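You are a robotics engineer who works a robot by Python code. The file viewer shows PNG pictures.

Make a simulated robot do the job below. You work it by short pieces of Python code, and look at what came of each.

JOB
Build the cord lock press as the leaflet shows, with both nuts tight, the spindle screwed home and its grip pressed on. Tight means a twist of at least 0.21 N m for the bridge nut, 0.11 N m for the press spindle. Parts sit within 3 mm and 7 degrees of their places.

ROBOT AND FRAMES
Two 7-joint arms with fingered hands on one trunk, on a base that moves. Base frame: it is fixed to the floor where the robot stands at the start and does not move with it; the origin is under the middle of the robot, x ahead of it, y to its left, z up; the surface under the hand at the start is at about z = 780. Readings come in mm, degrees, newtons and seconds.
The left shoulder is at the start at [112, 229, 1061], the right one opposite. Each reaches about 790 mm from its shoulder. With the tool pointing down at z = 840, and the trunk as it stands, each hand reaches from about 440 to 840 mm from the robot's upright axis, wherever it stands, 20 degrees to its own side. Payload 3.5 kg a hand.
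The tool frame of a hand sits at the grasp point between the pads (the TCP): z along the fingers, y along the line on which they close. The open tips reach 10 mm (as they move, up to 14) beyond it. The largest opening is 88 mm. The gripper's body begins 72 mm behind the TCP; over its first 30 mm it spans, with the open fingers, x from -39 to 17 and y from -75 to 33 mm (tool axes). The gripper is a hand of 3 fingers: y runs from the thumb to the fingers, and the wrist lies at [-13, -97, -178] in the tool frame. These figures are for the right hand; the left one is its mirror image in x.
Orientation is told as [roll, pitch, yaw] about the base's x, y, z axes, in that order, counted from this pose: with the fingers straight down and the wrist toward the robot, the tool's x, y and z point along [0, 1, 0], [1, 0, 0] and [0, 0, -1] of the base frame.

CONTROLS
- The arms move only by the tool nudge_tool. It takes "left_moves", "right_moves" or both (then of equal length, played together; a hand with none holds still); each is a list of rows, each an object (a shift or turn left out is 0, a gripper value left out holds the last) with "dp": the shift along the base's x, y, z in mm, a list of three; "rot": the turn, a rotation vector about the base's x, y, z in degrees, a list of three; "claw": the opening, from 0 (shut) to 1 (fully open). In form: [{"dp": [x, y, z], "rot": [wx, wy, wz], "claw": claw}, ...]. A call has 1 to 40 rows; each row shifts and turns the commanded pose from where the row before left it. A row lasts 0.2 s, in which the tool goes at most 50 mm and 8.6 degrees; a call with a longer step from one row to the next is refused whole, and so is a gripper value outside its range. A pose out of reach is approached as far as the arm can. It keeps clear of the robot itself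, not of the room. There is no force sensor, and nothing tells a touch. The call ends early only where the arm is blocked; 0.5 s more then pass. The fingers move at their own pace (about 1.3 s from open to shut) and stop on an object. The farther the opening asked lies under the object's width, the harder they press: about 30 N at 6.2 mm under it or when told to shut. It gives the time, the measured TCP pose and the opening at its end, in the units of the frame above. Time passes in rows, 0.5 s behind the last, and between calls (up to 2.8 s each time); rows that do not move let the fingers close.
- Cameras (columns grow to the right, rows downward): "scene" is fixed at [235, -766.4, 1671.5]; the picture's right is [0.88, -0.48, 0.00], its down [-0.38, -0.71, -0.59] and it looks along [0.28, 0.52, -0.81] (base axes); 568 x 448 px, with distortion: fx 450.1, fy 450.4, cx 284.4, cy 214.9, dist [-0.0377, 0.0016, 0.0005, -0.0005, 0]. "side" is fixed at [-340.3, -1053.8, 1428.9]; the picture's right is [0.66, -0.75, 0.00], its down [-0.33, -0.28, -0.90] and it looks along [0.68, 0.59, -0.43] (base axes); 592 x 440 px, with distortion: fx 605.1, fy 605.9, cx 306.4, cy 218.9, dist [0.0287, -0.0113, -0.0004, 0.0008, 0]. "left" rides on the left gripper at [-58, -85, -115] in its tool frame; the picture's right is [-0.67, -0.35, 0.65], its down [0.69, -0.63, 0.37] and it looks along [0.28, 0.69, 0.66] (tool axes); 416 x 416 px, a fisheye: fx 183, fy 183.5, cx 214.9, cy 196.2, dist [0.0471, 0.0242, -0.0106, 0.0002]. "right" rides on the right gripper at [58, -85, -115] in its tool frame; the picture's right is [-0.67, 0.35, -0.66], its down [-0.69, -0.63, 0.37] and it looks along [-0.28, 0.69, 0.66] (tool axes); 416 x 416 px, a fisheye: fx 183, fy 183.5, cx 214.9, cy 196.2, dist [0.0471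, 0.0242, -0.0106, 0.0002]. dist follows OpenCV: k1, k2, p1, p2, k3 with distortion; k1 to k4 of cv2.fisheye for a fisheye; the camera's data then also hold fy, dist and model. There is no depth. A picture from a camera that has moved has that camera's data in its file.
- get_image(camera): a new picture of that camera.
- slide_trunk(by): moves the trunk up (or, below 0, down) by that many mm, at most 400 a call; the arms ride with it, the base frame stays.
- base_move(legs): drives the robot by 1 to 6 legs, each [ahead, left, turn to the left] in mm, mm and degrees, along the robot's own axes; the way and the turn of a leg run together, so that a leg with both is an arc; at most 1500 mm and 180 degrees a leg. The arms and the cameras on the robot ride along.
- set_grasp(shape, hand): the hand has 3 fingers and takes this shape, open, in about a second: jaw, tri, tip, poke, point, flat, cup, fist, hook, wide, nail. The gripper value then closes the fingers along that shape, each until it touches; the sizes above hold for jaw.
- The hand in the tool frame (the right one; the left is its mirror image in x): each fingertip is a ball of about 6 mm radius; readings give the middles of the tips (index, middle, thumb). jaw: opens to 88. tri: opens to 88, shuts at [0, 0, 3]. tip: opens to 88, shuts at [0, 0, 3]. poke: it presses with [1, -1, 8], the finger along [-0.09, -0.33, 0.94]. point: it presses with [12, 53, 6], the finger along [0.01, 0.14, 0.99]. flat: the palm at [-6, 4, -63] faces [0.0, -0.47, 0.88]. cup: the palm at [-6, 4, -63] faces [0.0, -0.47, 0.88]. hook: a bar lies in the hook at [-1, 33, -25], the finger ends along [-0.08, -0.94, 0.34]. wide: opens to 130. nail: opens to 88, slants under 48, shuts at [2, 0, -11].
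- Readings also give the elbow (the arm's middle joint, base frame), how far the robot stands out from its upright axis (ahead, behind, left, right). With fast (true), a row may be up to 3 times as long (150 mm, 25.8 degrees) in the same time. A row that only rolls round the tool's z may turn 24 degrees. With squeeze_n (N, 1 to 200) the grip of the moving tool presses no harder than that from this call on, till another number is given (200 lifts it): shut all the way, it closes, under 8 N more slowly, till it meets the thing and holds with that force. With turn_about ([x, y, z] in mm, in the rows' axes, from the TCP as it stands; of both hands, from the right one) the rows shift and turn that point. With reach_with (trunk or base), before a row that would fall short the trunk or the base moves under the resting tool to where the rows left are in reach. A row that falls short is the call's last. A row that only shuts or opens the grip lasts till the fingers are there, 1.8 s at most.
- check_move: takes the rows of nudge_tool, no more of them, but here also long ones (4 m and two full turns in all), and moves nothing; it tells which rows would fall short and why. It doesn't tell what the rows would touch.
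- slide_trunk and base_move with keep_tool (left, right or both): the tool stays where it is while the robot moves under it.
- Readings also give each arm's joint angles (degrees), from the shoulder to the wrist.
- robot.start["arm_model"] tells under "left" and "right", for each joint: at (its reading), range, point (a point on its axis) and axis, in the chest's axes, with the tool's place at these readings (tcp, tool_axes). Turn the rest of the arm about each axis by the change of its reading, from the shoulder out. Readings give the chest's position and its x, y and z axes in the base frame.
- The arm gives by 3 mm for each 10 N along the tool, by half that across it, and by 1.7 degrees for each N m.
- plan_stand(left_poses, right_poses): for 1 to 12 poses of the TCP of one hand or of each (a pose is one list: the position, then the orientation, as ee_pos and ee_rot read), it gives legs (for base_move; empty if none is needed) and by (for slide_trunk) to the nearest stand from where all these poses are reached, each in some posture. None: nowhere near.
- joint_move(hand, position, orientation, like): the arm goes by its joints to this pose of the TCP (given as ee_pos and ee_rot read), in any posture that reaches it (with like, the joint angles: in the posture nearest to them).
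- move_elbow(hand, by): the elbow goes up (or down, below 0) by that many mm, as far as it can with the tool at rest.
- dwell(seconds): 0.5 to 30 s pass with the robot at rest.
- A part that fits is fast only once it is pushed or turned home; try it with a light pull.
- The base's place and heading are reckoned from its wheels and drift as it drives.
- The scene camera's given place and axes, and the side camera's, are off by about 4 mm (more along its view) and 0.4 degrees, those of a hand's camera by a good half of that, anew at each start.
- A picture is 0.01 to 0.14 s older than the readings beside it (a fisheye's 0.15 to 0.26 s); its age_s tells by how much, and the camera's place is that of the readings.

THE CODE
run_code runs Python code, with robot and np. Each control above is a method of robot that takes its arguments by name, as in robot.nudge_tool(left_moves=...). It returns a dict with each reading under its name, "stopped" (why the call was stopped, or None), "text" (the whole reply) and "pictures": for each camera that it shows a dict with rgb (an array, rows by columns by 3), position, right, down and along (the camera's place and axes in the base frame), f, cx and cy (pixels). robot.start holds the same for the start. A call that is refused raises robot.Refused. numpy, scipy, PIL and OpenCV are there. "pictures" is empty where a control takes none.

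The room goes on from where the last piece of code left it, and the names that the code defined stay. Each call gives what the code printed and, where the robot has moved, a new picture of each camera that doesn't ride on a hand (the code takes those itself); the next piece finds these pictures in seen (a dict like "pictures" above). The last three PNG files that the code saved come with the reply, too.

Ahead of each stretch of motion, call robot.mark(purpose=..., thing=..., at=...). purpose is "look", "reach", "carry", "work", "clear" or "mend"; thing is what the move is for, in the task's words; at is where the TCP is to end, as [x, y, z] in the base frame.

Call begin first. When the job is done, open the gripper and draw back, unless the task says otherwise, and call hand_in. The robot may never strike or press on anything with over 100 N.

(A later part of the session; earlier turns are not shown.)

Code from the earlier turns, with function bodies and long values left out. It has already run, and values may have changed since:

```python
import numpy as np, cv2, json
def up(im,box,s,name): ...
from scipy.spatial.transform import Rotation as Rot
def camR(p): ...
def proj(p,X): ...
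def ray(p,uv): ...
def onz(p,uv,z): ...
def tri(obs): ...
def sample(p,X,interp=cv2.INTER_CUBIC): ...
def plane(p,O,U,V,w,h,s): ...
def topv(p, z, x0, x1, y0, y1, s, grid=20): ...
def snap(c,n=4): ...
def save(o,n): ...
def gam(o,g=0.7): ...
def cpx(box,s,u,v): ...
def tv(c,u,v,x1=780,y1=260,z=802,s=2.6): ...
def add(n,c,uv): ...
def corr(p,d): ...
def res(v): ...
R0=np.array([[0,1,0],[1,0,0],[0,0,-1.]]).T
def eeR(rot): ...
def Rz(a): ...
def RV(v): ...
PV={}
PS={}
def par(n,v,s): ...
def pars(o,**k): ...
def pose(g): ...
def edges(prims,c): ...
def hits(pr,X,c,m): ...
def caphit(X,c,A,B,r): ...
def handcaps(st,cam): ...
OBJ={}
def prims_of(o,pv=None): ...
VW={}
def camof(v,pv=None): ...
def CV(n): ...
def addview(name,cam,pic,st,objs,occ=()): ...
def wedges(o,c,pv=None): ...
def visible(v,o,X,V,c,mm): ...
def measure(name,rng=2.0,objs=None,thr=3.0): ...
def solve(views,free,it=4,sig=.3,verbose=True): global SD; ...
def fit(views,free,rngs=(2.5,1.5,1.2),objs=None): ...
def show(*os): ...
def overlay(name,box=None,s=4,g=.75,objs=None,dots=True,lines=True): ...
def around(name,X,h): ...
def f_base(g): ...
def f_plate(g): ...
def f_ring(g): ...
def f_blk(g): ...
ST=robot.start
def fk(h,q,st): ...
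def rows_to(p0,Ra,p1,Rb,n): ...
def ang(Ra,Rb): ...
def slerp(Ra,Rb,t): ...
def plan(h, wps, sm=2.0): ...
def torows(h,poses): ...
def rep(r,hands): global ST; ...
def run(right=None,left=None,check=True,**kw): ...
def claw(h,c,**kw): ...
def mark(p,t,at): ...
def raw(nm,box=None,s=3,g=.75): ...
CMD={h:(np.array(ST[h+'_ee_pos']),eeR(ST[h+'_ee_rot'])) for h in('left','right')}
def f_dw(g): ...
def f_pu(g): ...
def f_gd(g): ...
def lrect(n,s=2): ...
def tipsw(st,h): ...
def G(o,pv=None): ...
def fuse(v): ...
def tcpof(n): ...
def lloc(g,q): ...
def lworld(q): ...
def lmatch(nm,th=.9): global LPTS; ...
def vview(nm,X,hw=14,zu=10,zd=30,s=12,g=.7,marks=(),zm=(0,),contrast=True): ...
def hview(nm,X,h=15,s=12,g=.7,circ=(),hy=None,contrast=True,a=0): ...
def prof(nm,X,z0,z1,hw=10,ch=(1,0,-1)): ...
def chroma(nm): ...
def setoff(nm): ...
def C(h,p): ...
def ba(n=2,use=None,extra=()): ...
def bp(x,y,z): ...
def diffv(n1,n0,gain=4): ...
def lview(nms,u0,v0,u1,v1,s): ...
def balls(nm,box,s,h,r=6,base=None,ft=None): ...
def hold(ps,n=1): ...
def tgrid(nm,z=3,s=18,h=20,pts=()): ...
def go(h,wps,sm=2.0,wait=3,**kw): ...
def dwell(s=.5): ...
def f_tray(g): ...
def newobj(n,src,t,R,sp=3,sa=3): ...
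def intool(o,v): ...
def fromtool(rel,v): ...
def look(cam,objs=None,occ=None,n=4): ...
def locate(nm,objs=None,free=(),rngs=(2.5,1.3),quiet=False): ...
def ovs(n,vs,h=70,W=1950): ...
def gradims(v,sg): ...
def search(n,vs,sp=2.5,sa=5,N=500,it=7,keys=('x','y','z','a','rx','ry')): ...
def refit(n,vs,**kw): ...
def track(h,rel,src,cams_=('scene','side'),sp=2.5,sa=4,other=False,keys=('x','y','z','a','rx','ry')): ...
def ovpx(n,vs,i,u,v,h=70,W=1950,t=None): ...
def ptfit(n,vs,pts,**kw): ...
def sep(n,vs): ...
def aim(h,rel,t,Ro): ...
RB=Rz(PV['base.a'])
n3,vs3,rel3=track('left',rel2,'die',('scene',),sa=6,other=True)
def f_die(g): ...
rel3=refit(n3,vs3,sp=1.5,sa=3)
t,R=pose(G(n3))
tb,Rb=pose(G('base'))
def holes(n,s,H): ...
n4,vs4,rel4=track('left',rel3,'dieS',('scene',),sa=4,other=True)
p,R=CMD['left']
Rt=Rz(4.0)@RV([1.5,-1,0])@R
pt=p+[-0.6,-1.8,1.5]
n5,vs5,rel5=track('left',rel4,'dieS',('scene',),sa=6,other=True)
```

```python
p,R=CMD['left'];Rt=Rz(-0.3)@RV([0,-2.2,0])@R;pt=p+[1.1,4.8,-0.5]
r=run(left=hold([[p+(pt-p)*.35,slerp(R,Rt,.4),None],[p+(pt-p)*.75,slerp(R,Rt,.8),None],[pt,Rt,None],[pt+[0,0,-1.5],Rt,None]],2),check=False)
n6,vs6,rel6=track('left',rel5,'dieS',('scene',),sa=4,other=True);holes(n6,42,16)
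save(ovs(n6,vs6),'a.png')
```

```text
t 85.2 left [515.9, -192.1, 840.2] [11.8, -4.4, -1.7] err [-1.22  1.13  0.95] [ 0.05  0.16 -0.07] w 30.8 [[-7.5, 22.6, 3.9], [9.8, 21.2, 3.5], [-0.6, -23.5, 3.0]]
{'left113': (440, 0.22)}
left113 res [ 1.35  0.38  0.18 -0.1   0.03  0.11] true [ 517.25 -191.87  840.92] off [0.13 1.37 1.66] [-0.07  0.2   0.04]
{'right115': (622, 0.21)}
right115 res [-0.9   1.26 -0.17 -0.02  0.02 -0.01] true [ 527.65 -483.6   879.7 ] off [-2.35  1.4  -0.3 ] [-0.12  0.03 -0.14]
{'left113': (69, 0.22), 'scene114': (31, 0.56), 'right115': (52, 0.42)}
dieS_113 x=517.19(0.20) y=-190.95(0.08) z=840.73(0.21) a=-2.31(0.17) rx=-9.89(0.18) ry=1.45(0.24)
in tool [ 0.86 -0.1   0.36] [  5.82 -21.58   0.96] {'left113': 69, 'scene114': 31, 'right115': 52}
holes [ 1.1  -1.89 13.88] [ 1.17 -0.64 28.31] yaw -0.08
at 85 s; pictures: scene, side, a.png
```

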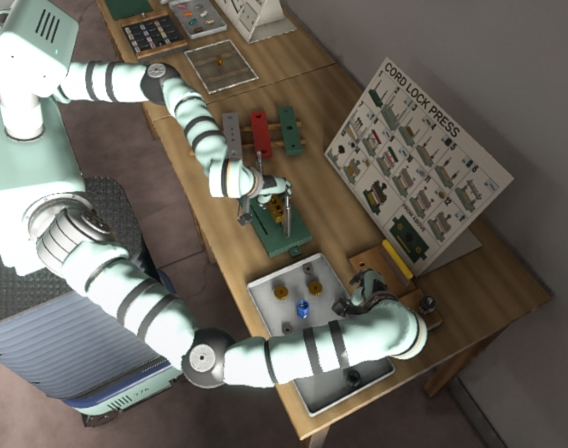

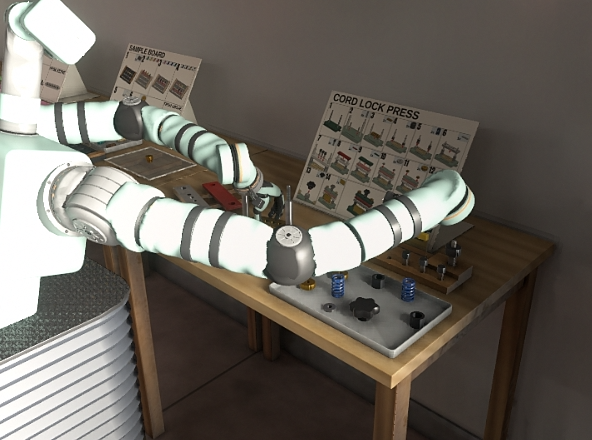

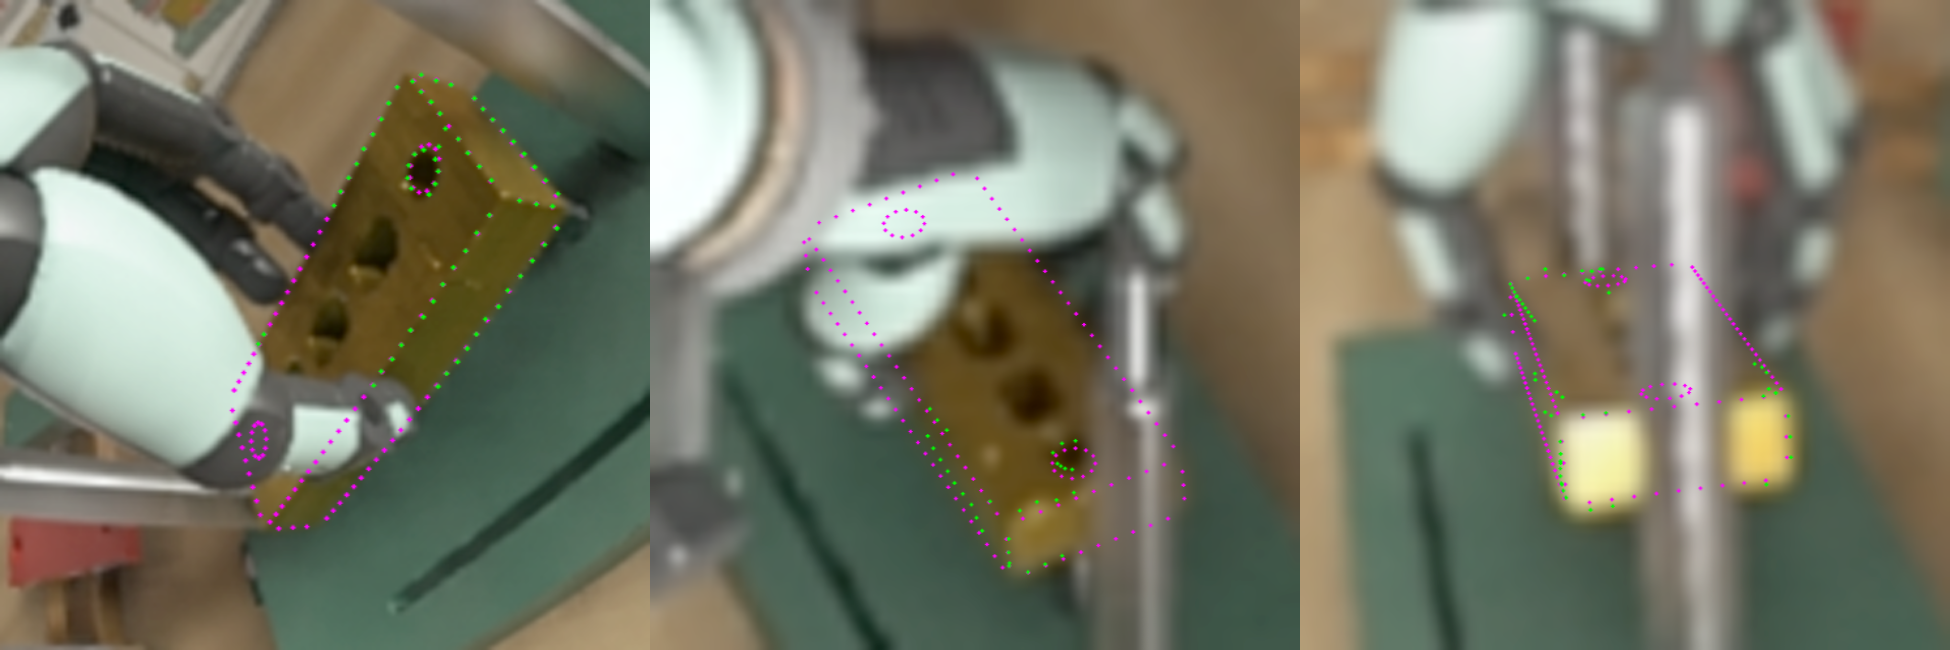

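```python
p,R=CMD['left'];Rt=RV([3,-0.8,0])@R
go('left',[(p+[-0.7,-0.6,-10],Rt,2.5)],sm=1,wait=2)
t,Ro=fromtool(rel6,vs6[0]);rel=(rel6[0],tcpof(vs6[0])[1].T@RB@RV([-5,1,0]))
n7,vs7,rel7=track('left',rel,'dieS',('scene',),sa=4,other=True);holes(n7,42,16)
save(ovs(n7,vs7),'a.png')
```

```text
t 86.9 left [515.5, -192.0, 830.4] [14.7, -5.1, -2.0] err [-0.92  1.83  1.15] [-0.08  0.17 -0.13] w 30.6 [[-6.2, 23.0, 4.5], [9.8, 21.2, 3.5], [-0.6, -23.5, 3.0]]
{'left116': (431, 0.22)}
left116 res [-0.3   0.45  1.59 -0.15  0.07  0.08] true [ 515.52 -191.77  831.43] off [-0.9   2.06  2.17] [-0.23  0.2   0.  ]
{'right118': (634, 0.21)}
right118 res [-0.73  1.28 -0.15 -0.04  0.03 -0.02] true [ 527.73 -483.64  879.87] off [-2.27  1.36 -0.13] [-0.15  0.03 -0.15]
{'left116': (70, 0.21), 'scene117': (28, 0.4), 'right118': (63, 0.37)}
dieS_116 x=516.12(0.21) y=-190.62(0.09) z=830.16(0.22) a=-2.34(0.18) rx=-9.78(0.21) ry=0.27(0.27)
in tool [0.8  0.45 1.56] [  5.36 -24.34   0.73] {'left116': 70, 'scene117': 28, 'right118': 63}
holes [ 0.44 -1.56  3.38] [ 0.32 -0.34 17.65] yaw -0.1
at 87 s; pictures: scene, side, a.png
```

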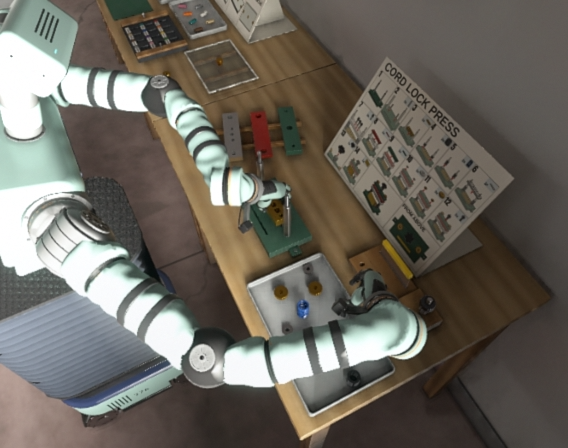

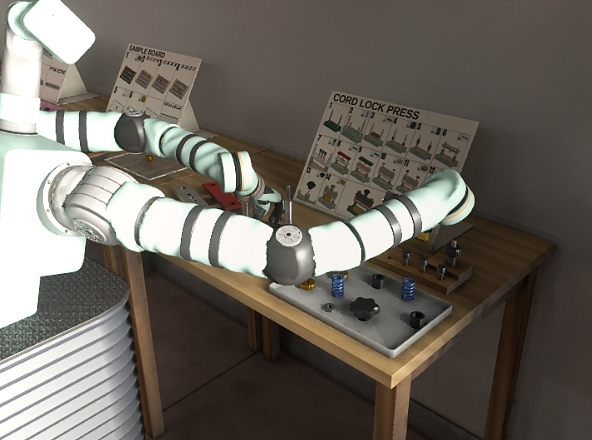

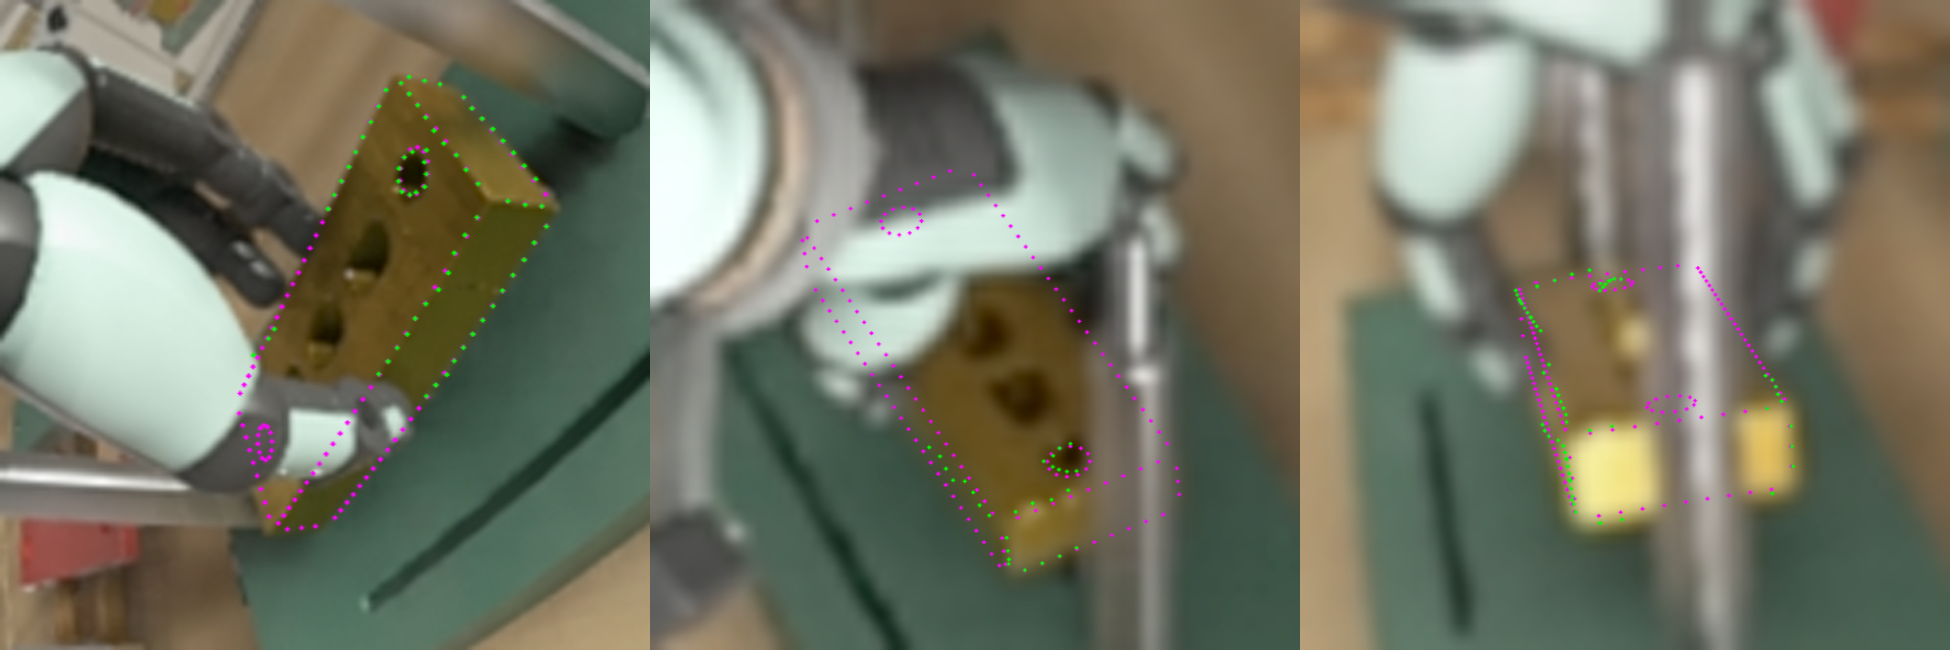

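```python
p,R=CMD['left']
go('left',[(p+[0,-0.6,-10.5],R,3)],sm=1,wait=2)
rel=(rel7[0],tcpof(vs7[0])[1].T@RB@RV([-1,0,0]))
n8,vs8,rel8=track('left',rel,'dieS',('scene',),sa=4,other=True);holes(n8,42,16)
save(ovs(n8,vs8),'a.png')
```

```text
t 88.5 left [515.2, -194.5, 822.9] [14.6, -5.3, -2.0] err [-1.22 -0.07  4.15] [-0.19 -0.02 -0.14] w 28.6 [[-3.8, 20.2, 3.8], [9.9, 15.5, 1.9], [-0.7, -20.9, 2.0]]
{'left119': (401, 0.23)}
left119 res [ 1.23  1.03  0.78  0.05 -0.09  0.25] true [ 515.3  -193.29  823.55] off [-1.12  1.14  4.8 ] [-0.2  -0.18  0.08]
{'right121': (606, 0.24)}
right121 res [-1.45  2.48  1.28 -0.01 -0.04  0.07] true [ 526.63 -483.59  880.44] off [-3.37  1.41  0.44] [-0.13 -0.03 -0.12]
{'left119': (64, 0.18), 'scene120': (26, 0.29), 'right121': (62, 0.33)}
dieS_119 x=518.27(0.19) y=-192.86(0.09) z=821.27(0.25) a=-2.33(0.19) rx=-0.48(0.27) ry=6.02(0.25)
in tool [-0.14  2.73  2.6 ] [ 11.36 -15.02   1.99] {'left119': 64, 'scene120': 26, 'right121': 62}
holes [ 1.07 -0.52  1.13] [ 0.97 -0.52  1.83] yaw -0.1
at 88 s; pictures: scene, side, a.png
```

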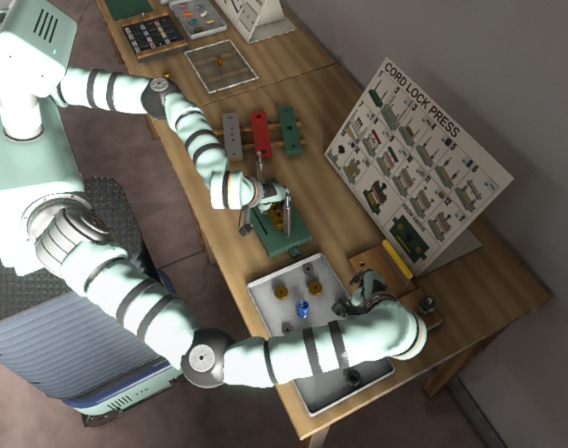

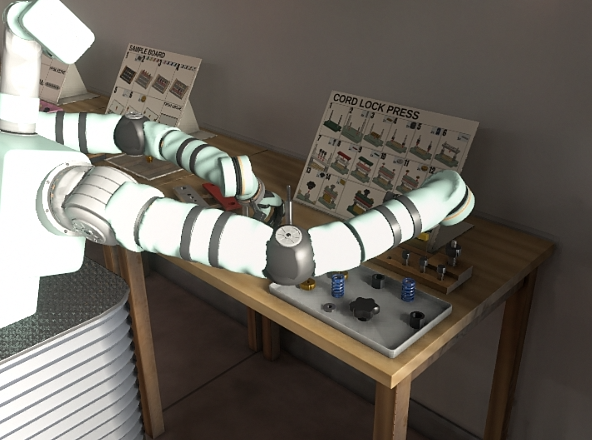

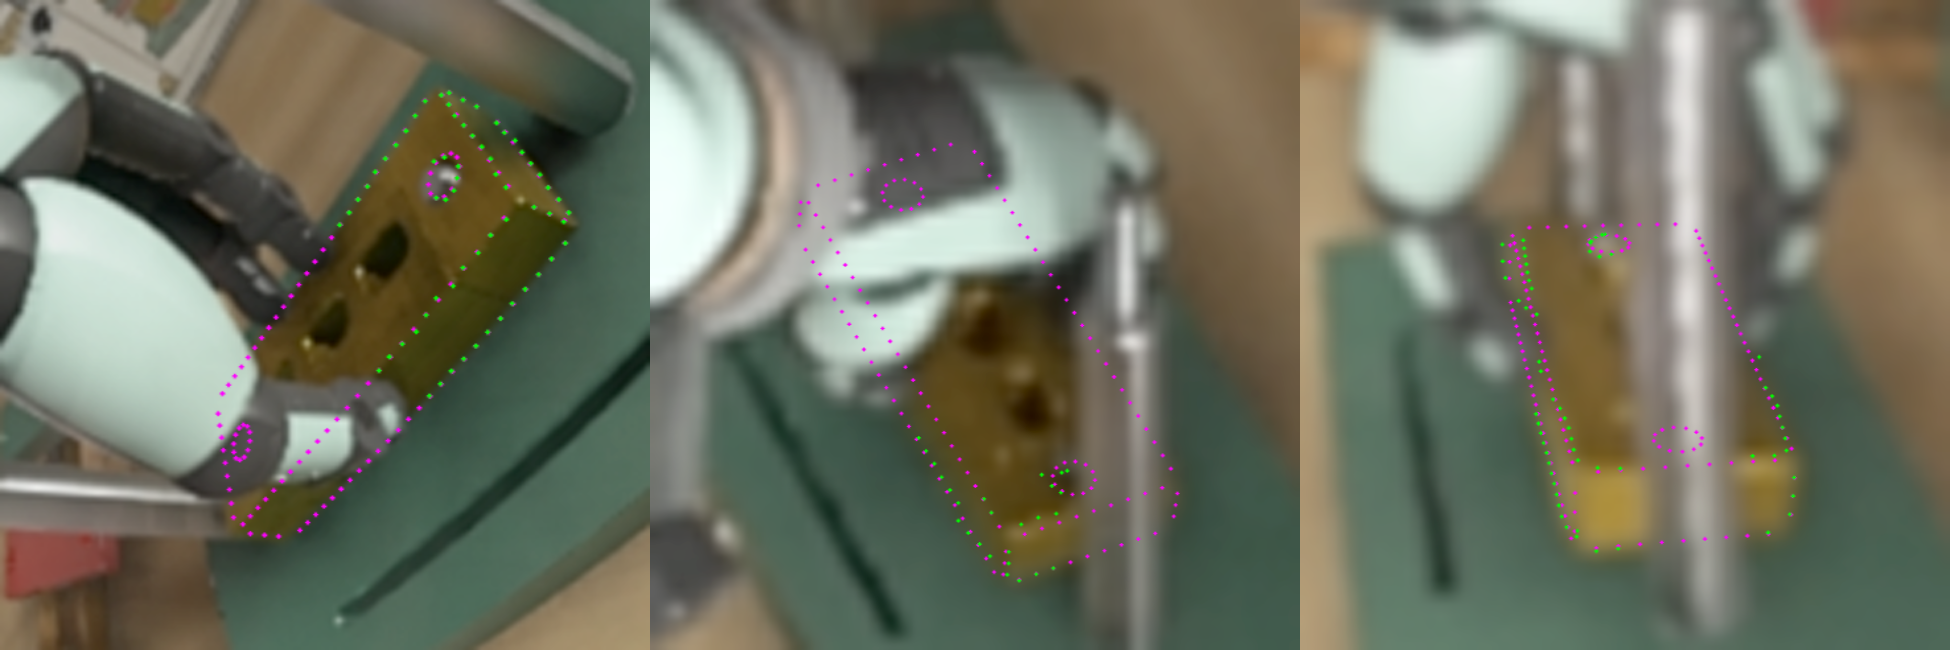

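```python
mark('clear','die',[505,-192,870])
p,R=CMD['left']
run(left=hold([[p+[0,0,2],R,0.68]]*1+[[p+[0,0,3],R,None]]*2+[[p+[0,0,12],R,None],[p+[-2,0,28],slerp(R,eeR([5,-2,-4]),.4),None],[p+[-6,0,42],slerp(R,eeR([5,-2,-4]),.8),None],[p+[-10,0,50],eeR([5,-2,-4]),None]],2),check=False)
def check(name,src,t,R,hands=('left','right'),cams_=('scene',),sp=1.5,sa=3,keys=('x','y','z','a','rx','ry'),h=70):
    n=newobj(name,src,t,R,sp,sa);vs=[]
    for k in('x','y','z','a','rx','ry'):
        if k not in keys: PS[n+'.'+k]=0
    for hd in hands:
        w=look(hd);VW[w]['occ']=VW[w]['occ']+[n];locate(w);VW[w]['occ'].remove(n);vs.append(w)
    vs+=[look(c) for c in cams_]
    for w in vs: VW[w]['objs']=VW[w]['objs']+[n]
    refit(n,vs,sp=sp,sa=sa,keys=keys);tb,Rb=pose(G('base'));print('in base frame',Rb.T@(pose(G(n))[0]-tb));save(ovs(n,vs,h),'a.png');return vs
vs=check('dieP','dieS',bp(0,0,16),RB);holes('dieP',42,16)
```

```text
t 90.6 left [505.3, -192.5, 870.9] [5.3, -2.0, -4.2] err [-1.12  1.93  2.15] [ 0.3  -0.02 -0.19] w 58.9 [[-5.7, 36.7, 2.8], [10.7, 36.5, 2.4], [0.0, -36.6, 2.2]]
{'left122': (567, 0.19)}
left122 res [ 0.06  0.56  0.84 -0.11  0.08 -0.02] true [ 505.52 -192.2   871.61] off [-0.9   2.23  2.86] [ 0.1   0.14 -0.24]
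{'right123': (708, 0.23)}
right123 res [-1.11  1.96  0.31  0.02  0.01  0.04] true [ 527.36 -483.62  879.86] off [-2.64  1.38 -0.14] [-0.11  0.03 -0.14]
{'left122': (94, 0.16), 'right123': (81, 0.35), 'scene124': (82, 0.23)}
dieP x=516.74(0.12) y=-191.88(0.09) z=819.84(0.20) a=-2.24(0.16) rx=0.22(0.24) ry=-0.50(0.30)
in tool [-3.47  9.49 52.  ] [ 1.44 -4.83 -1.94] {'left122': 94, 'right123': 81, 'scene124': 82}
in base frame [ 1.13  0.53 15.96]
holes [1.28 0.6  0.13] [ 1.27  0.6  -0.2 ] yaw -0.01
at 91 s; pictures: scene, side, a.png
```

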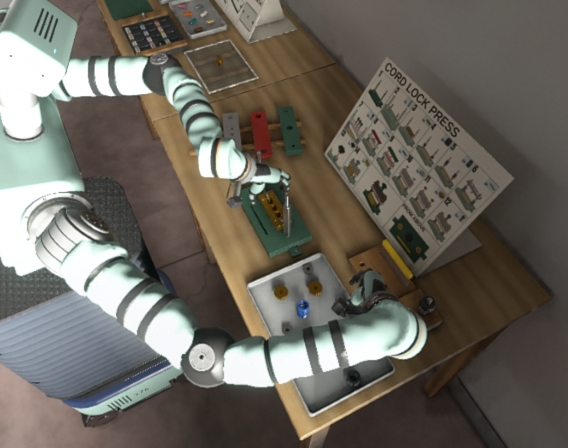

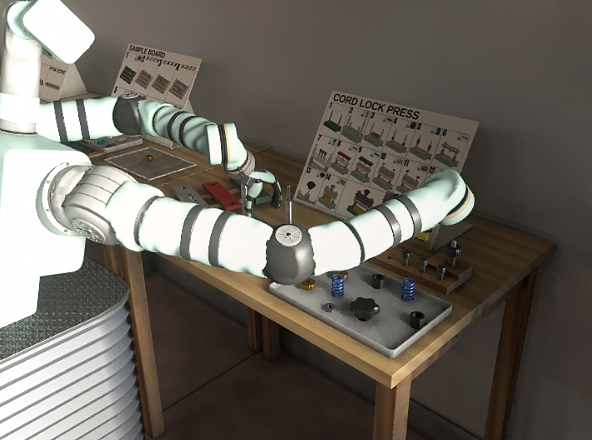

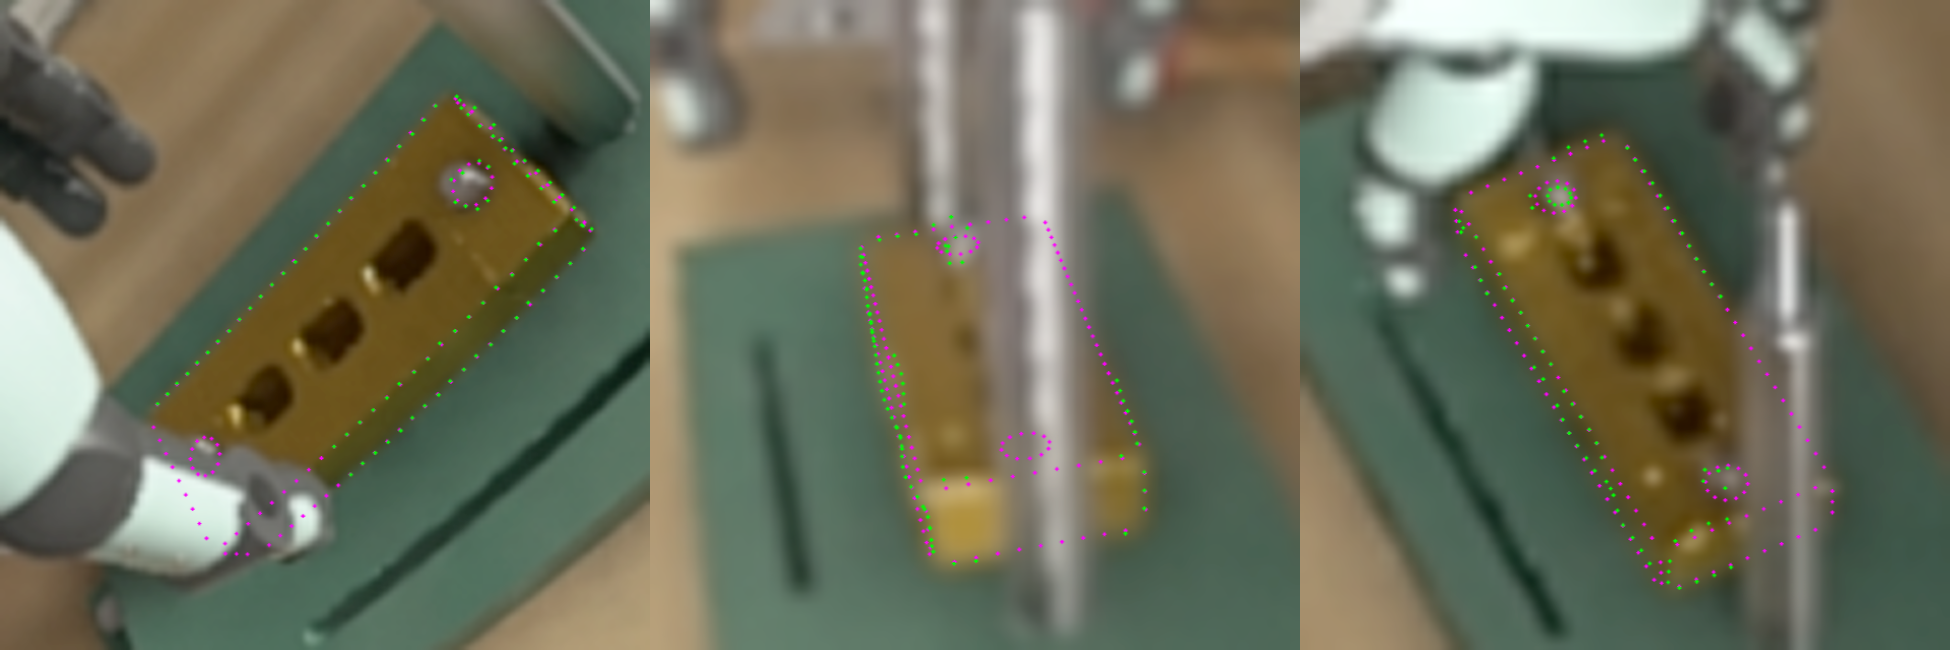

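```python
import inspect, time
import dis
for n in ['sl1','sl2','sp1','sp2','grey','red','bridge','nut1','nut2','w1','w2','pu1','pu2','pu3','guard','base']:
    print(n,{k:round(v,2) for k,v in G(n).items()})
print(OBJ['sl1'])
print(ST.keys() if isinstance(ST,dict) else type(ST))
vR=look('right'); vS=look('scene'); vD=look('side')
print(vR,vS,vD)
```

```text
sl1 {'x': np.float64(529.86), 'y': np.float64(-483.65), 'z': np.float64(807.15)}
sl2 {'x': np.float64(467.36), 'y': np.float64(-611.25), 'z': np.float64(806.95)}
sp1 {'x': np.float64(449.21), 'y': np.float64(-444.79), 'z': np.float64(828.59)}
sp2 {'x': np.float64(525.52), 'y': np.float64(-553.92), 'z': np.float64(827.47)}
grey {'x': np.float64(535.9), 'y': np.float64(94.77), 'z': np.float64(810.16), 'a': np.float64(-20.69)}
red {'x': np.float64(610.72), 'y': np.float64(67.09), 'z': np.float64(804.12), 'a': np.float64(-20.63)}
bridge {'x': np.float64(685.39), 'y': np.float64(39.1), 'z': np.float64(812.06), 'a': np.float64(-20.48)}
nut1 {'x': np.float64(431.05), 'y': np.float64(-385.27), 'z': np.float64(801.93)}
nut2 {'x': np.float64(500.74), 'y': np.float64(-412.16), 'z': np.float64(802.0)}
w1 {'x': np.float64(404.15), 'y': np.float64(-462.7), 'z': np.float64(791.38)}
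w2 {'x': np.float64(513.17), 'y': np.float64(-360.13), 'z': np.float64(792.27)}
pu1 {'x': np.float64(619.57), 'y': np.float64(-488.62), 'z': np.float64(827.62)}
pu2 {'x': np.float64(617.56), 'y': np.float64(-530.37), 'z': np.float64(827.54)}
pu3 {'x': np.float64(615.92), 'y': np.float64(-572.26), 'z': np.float64(827.76)}
guard {'x': np.float64(675.21), 'y': np.float64(-455.12), 'z': np.float64(851.66), 'a': np.float64(-2.22)}
base {'x': np.float64(515.59), 'y': np.float64(-192.37), 'z': np.float64(803.88), 'a': np.float64(-2.23)}
(<function f_ring at 0x7fdc6f539580>, 'S_sl')
dict_keys(['stopped', 'text', 't', 'left_ee_pos', 'left_ee_rot', 'left_grip_width', 'left_shape', 'left_fingertips', 'left_joint angles', 'left_elbow', 'right_ee_pos', 'right_ee_rot', 'right_grip_width', 'right_shape', 'right_fingertips', 'right_joint angles', 'right_elbow', "left joints allow a turn about the tool's z of", 'trunk travel left (down, up)', 'robot x, y, heading', 'stands out', 'chest position', 'chest axes', 'pictures'])
right125 scene126 side127
at 91 s; pictures: none, as the robot has not moved
```

```python
from PIL import Image
def show(nm,s=3,g=0.75,fn='a.png',box=None):
    im=raw(nm,box=box,s=s,g=g); save(im,fn)
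show(vS,3,fn='a.png'); show(vR,4,fn='b.png'); show(vD,3,fn='c.png')
print(ST['text'])
```

```text
t: 90.6
left_ee_pos: [505.3, -192.5, 870.9]
left_ee_rot: [5.3, -2.0, -4.2]
left_grip_width: 58.9
left_shape: jaw
left_fingertips: [[-5.7, 36.7, 2.8], [10.7, 36.5, 2.4], [0.0, -36.6, 2.2]]
left_joint angles: [112.4, 2.9, -74.2, 74.2, 89.9, -114.2, 125.5]
left_elbow: [392.6, 99.0, 1051.2]
right_ee_pos: [527.1, -485.3, 879.2]
right_ee_rot: [29.8, -1.9, 34.9]
right_grip_width: 31.4
right_shape: tip
right_fingertips: [[0.3, 22.0, 3.6], [-6.7, -4.1, -39.3], [-0.2, -23.0, 2.2]]
right_joint angles: [47.2, 77.2, -10.3, 55.9, 156.0, -113.6, 0.1]
right_elbow: [239.7, -510.7, 990.5]
left joints allow a turn about the tool's z of: [120.0, -10.0]
trunk travel left (down, up): [-125.0, 330.0]
robot x, y, heading: [-2.1, 2.6, -0.4]
stands out: [585.0, 237.0, 310.0, 677.0]
chest position: [59.9, -2.5, 1038.7]
chest axes: [[0.9587, 0.0008, -0.2845], [0.0, 1.0, 0.0026], [0.2845, -0.0025, 0.9587]]
at 91 s; pictures: a.png, b.png, c.png
```

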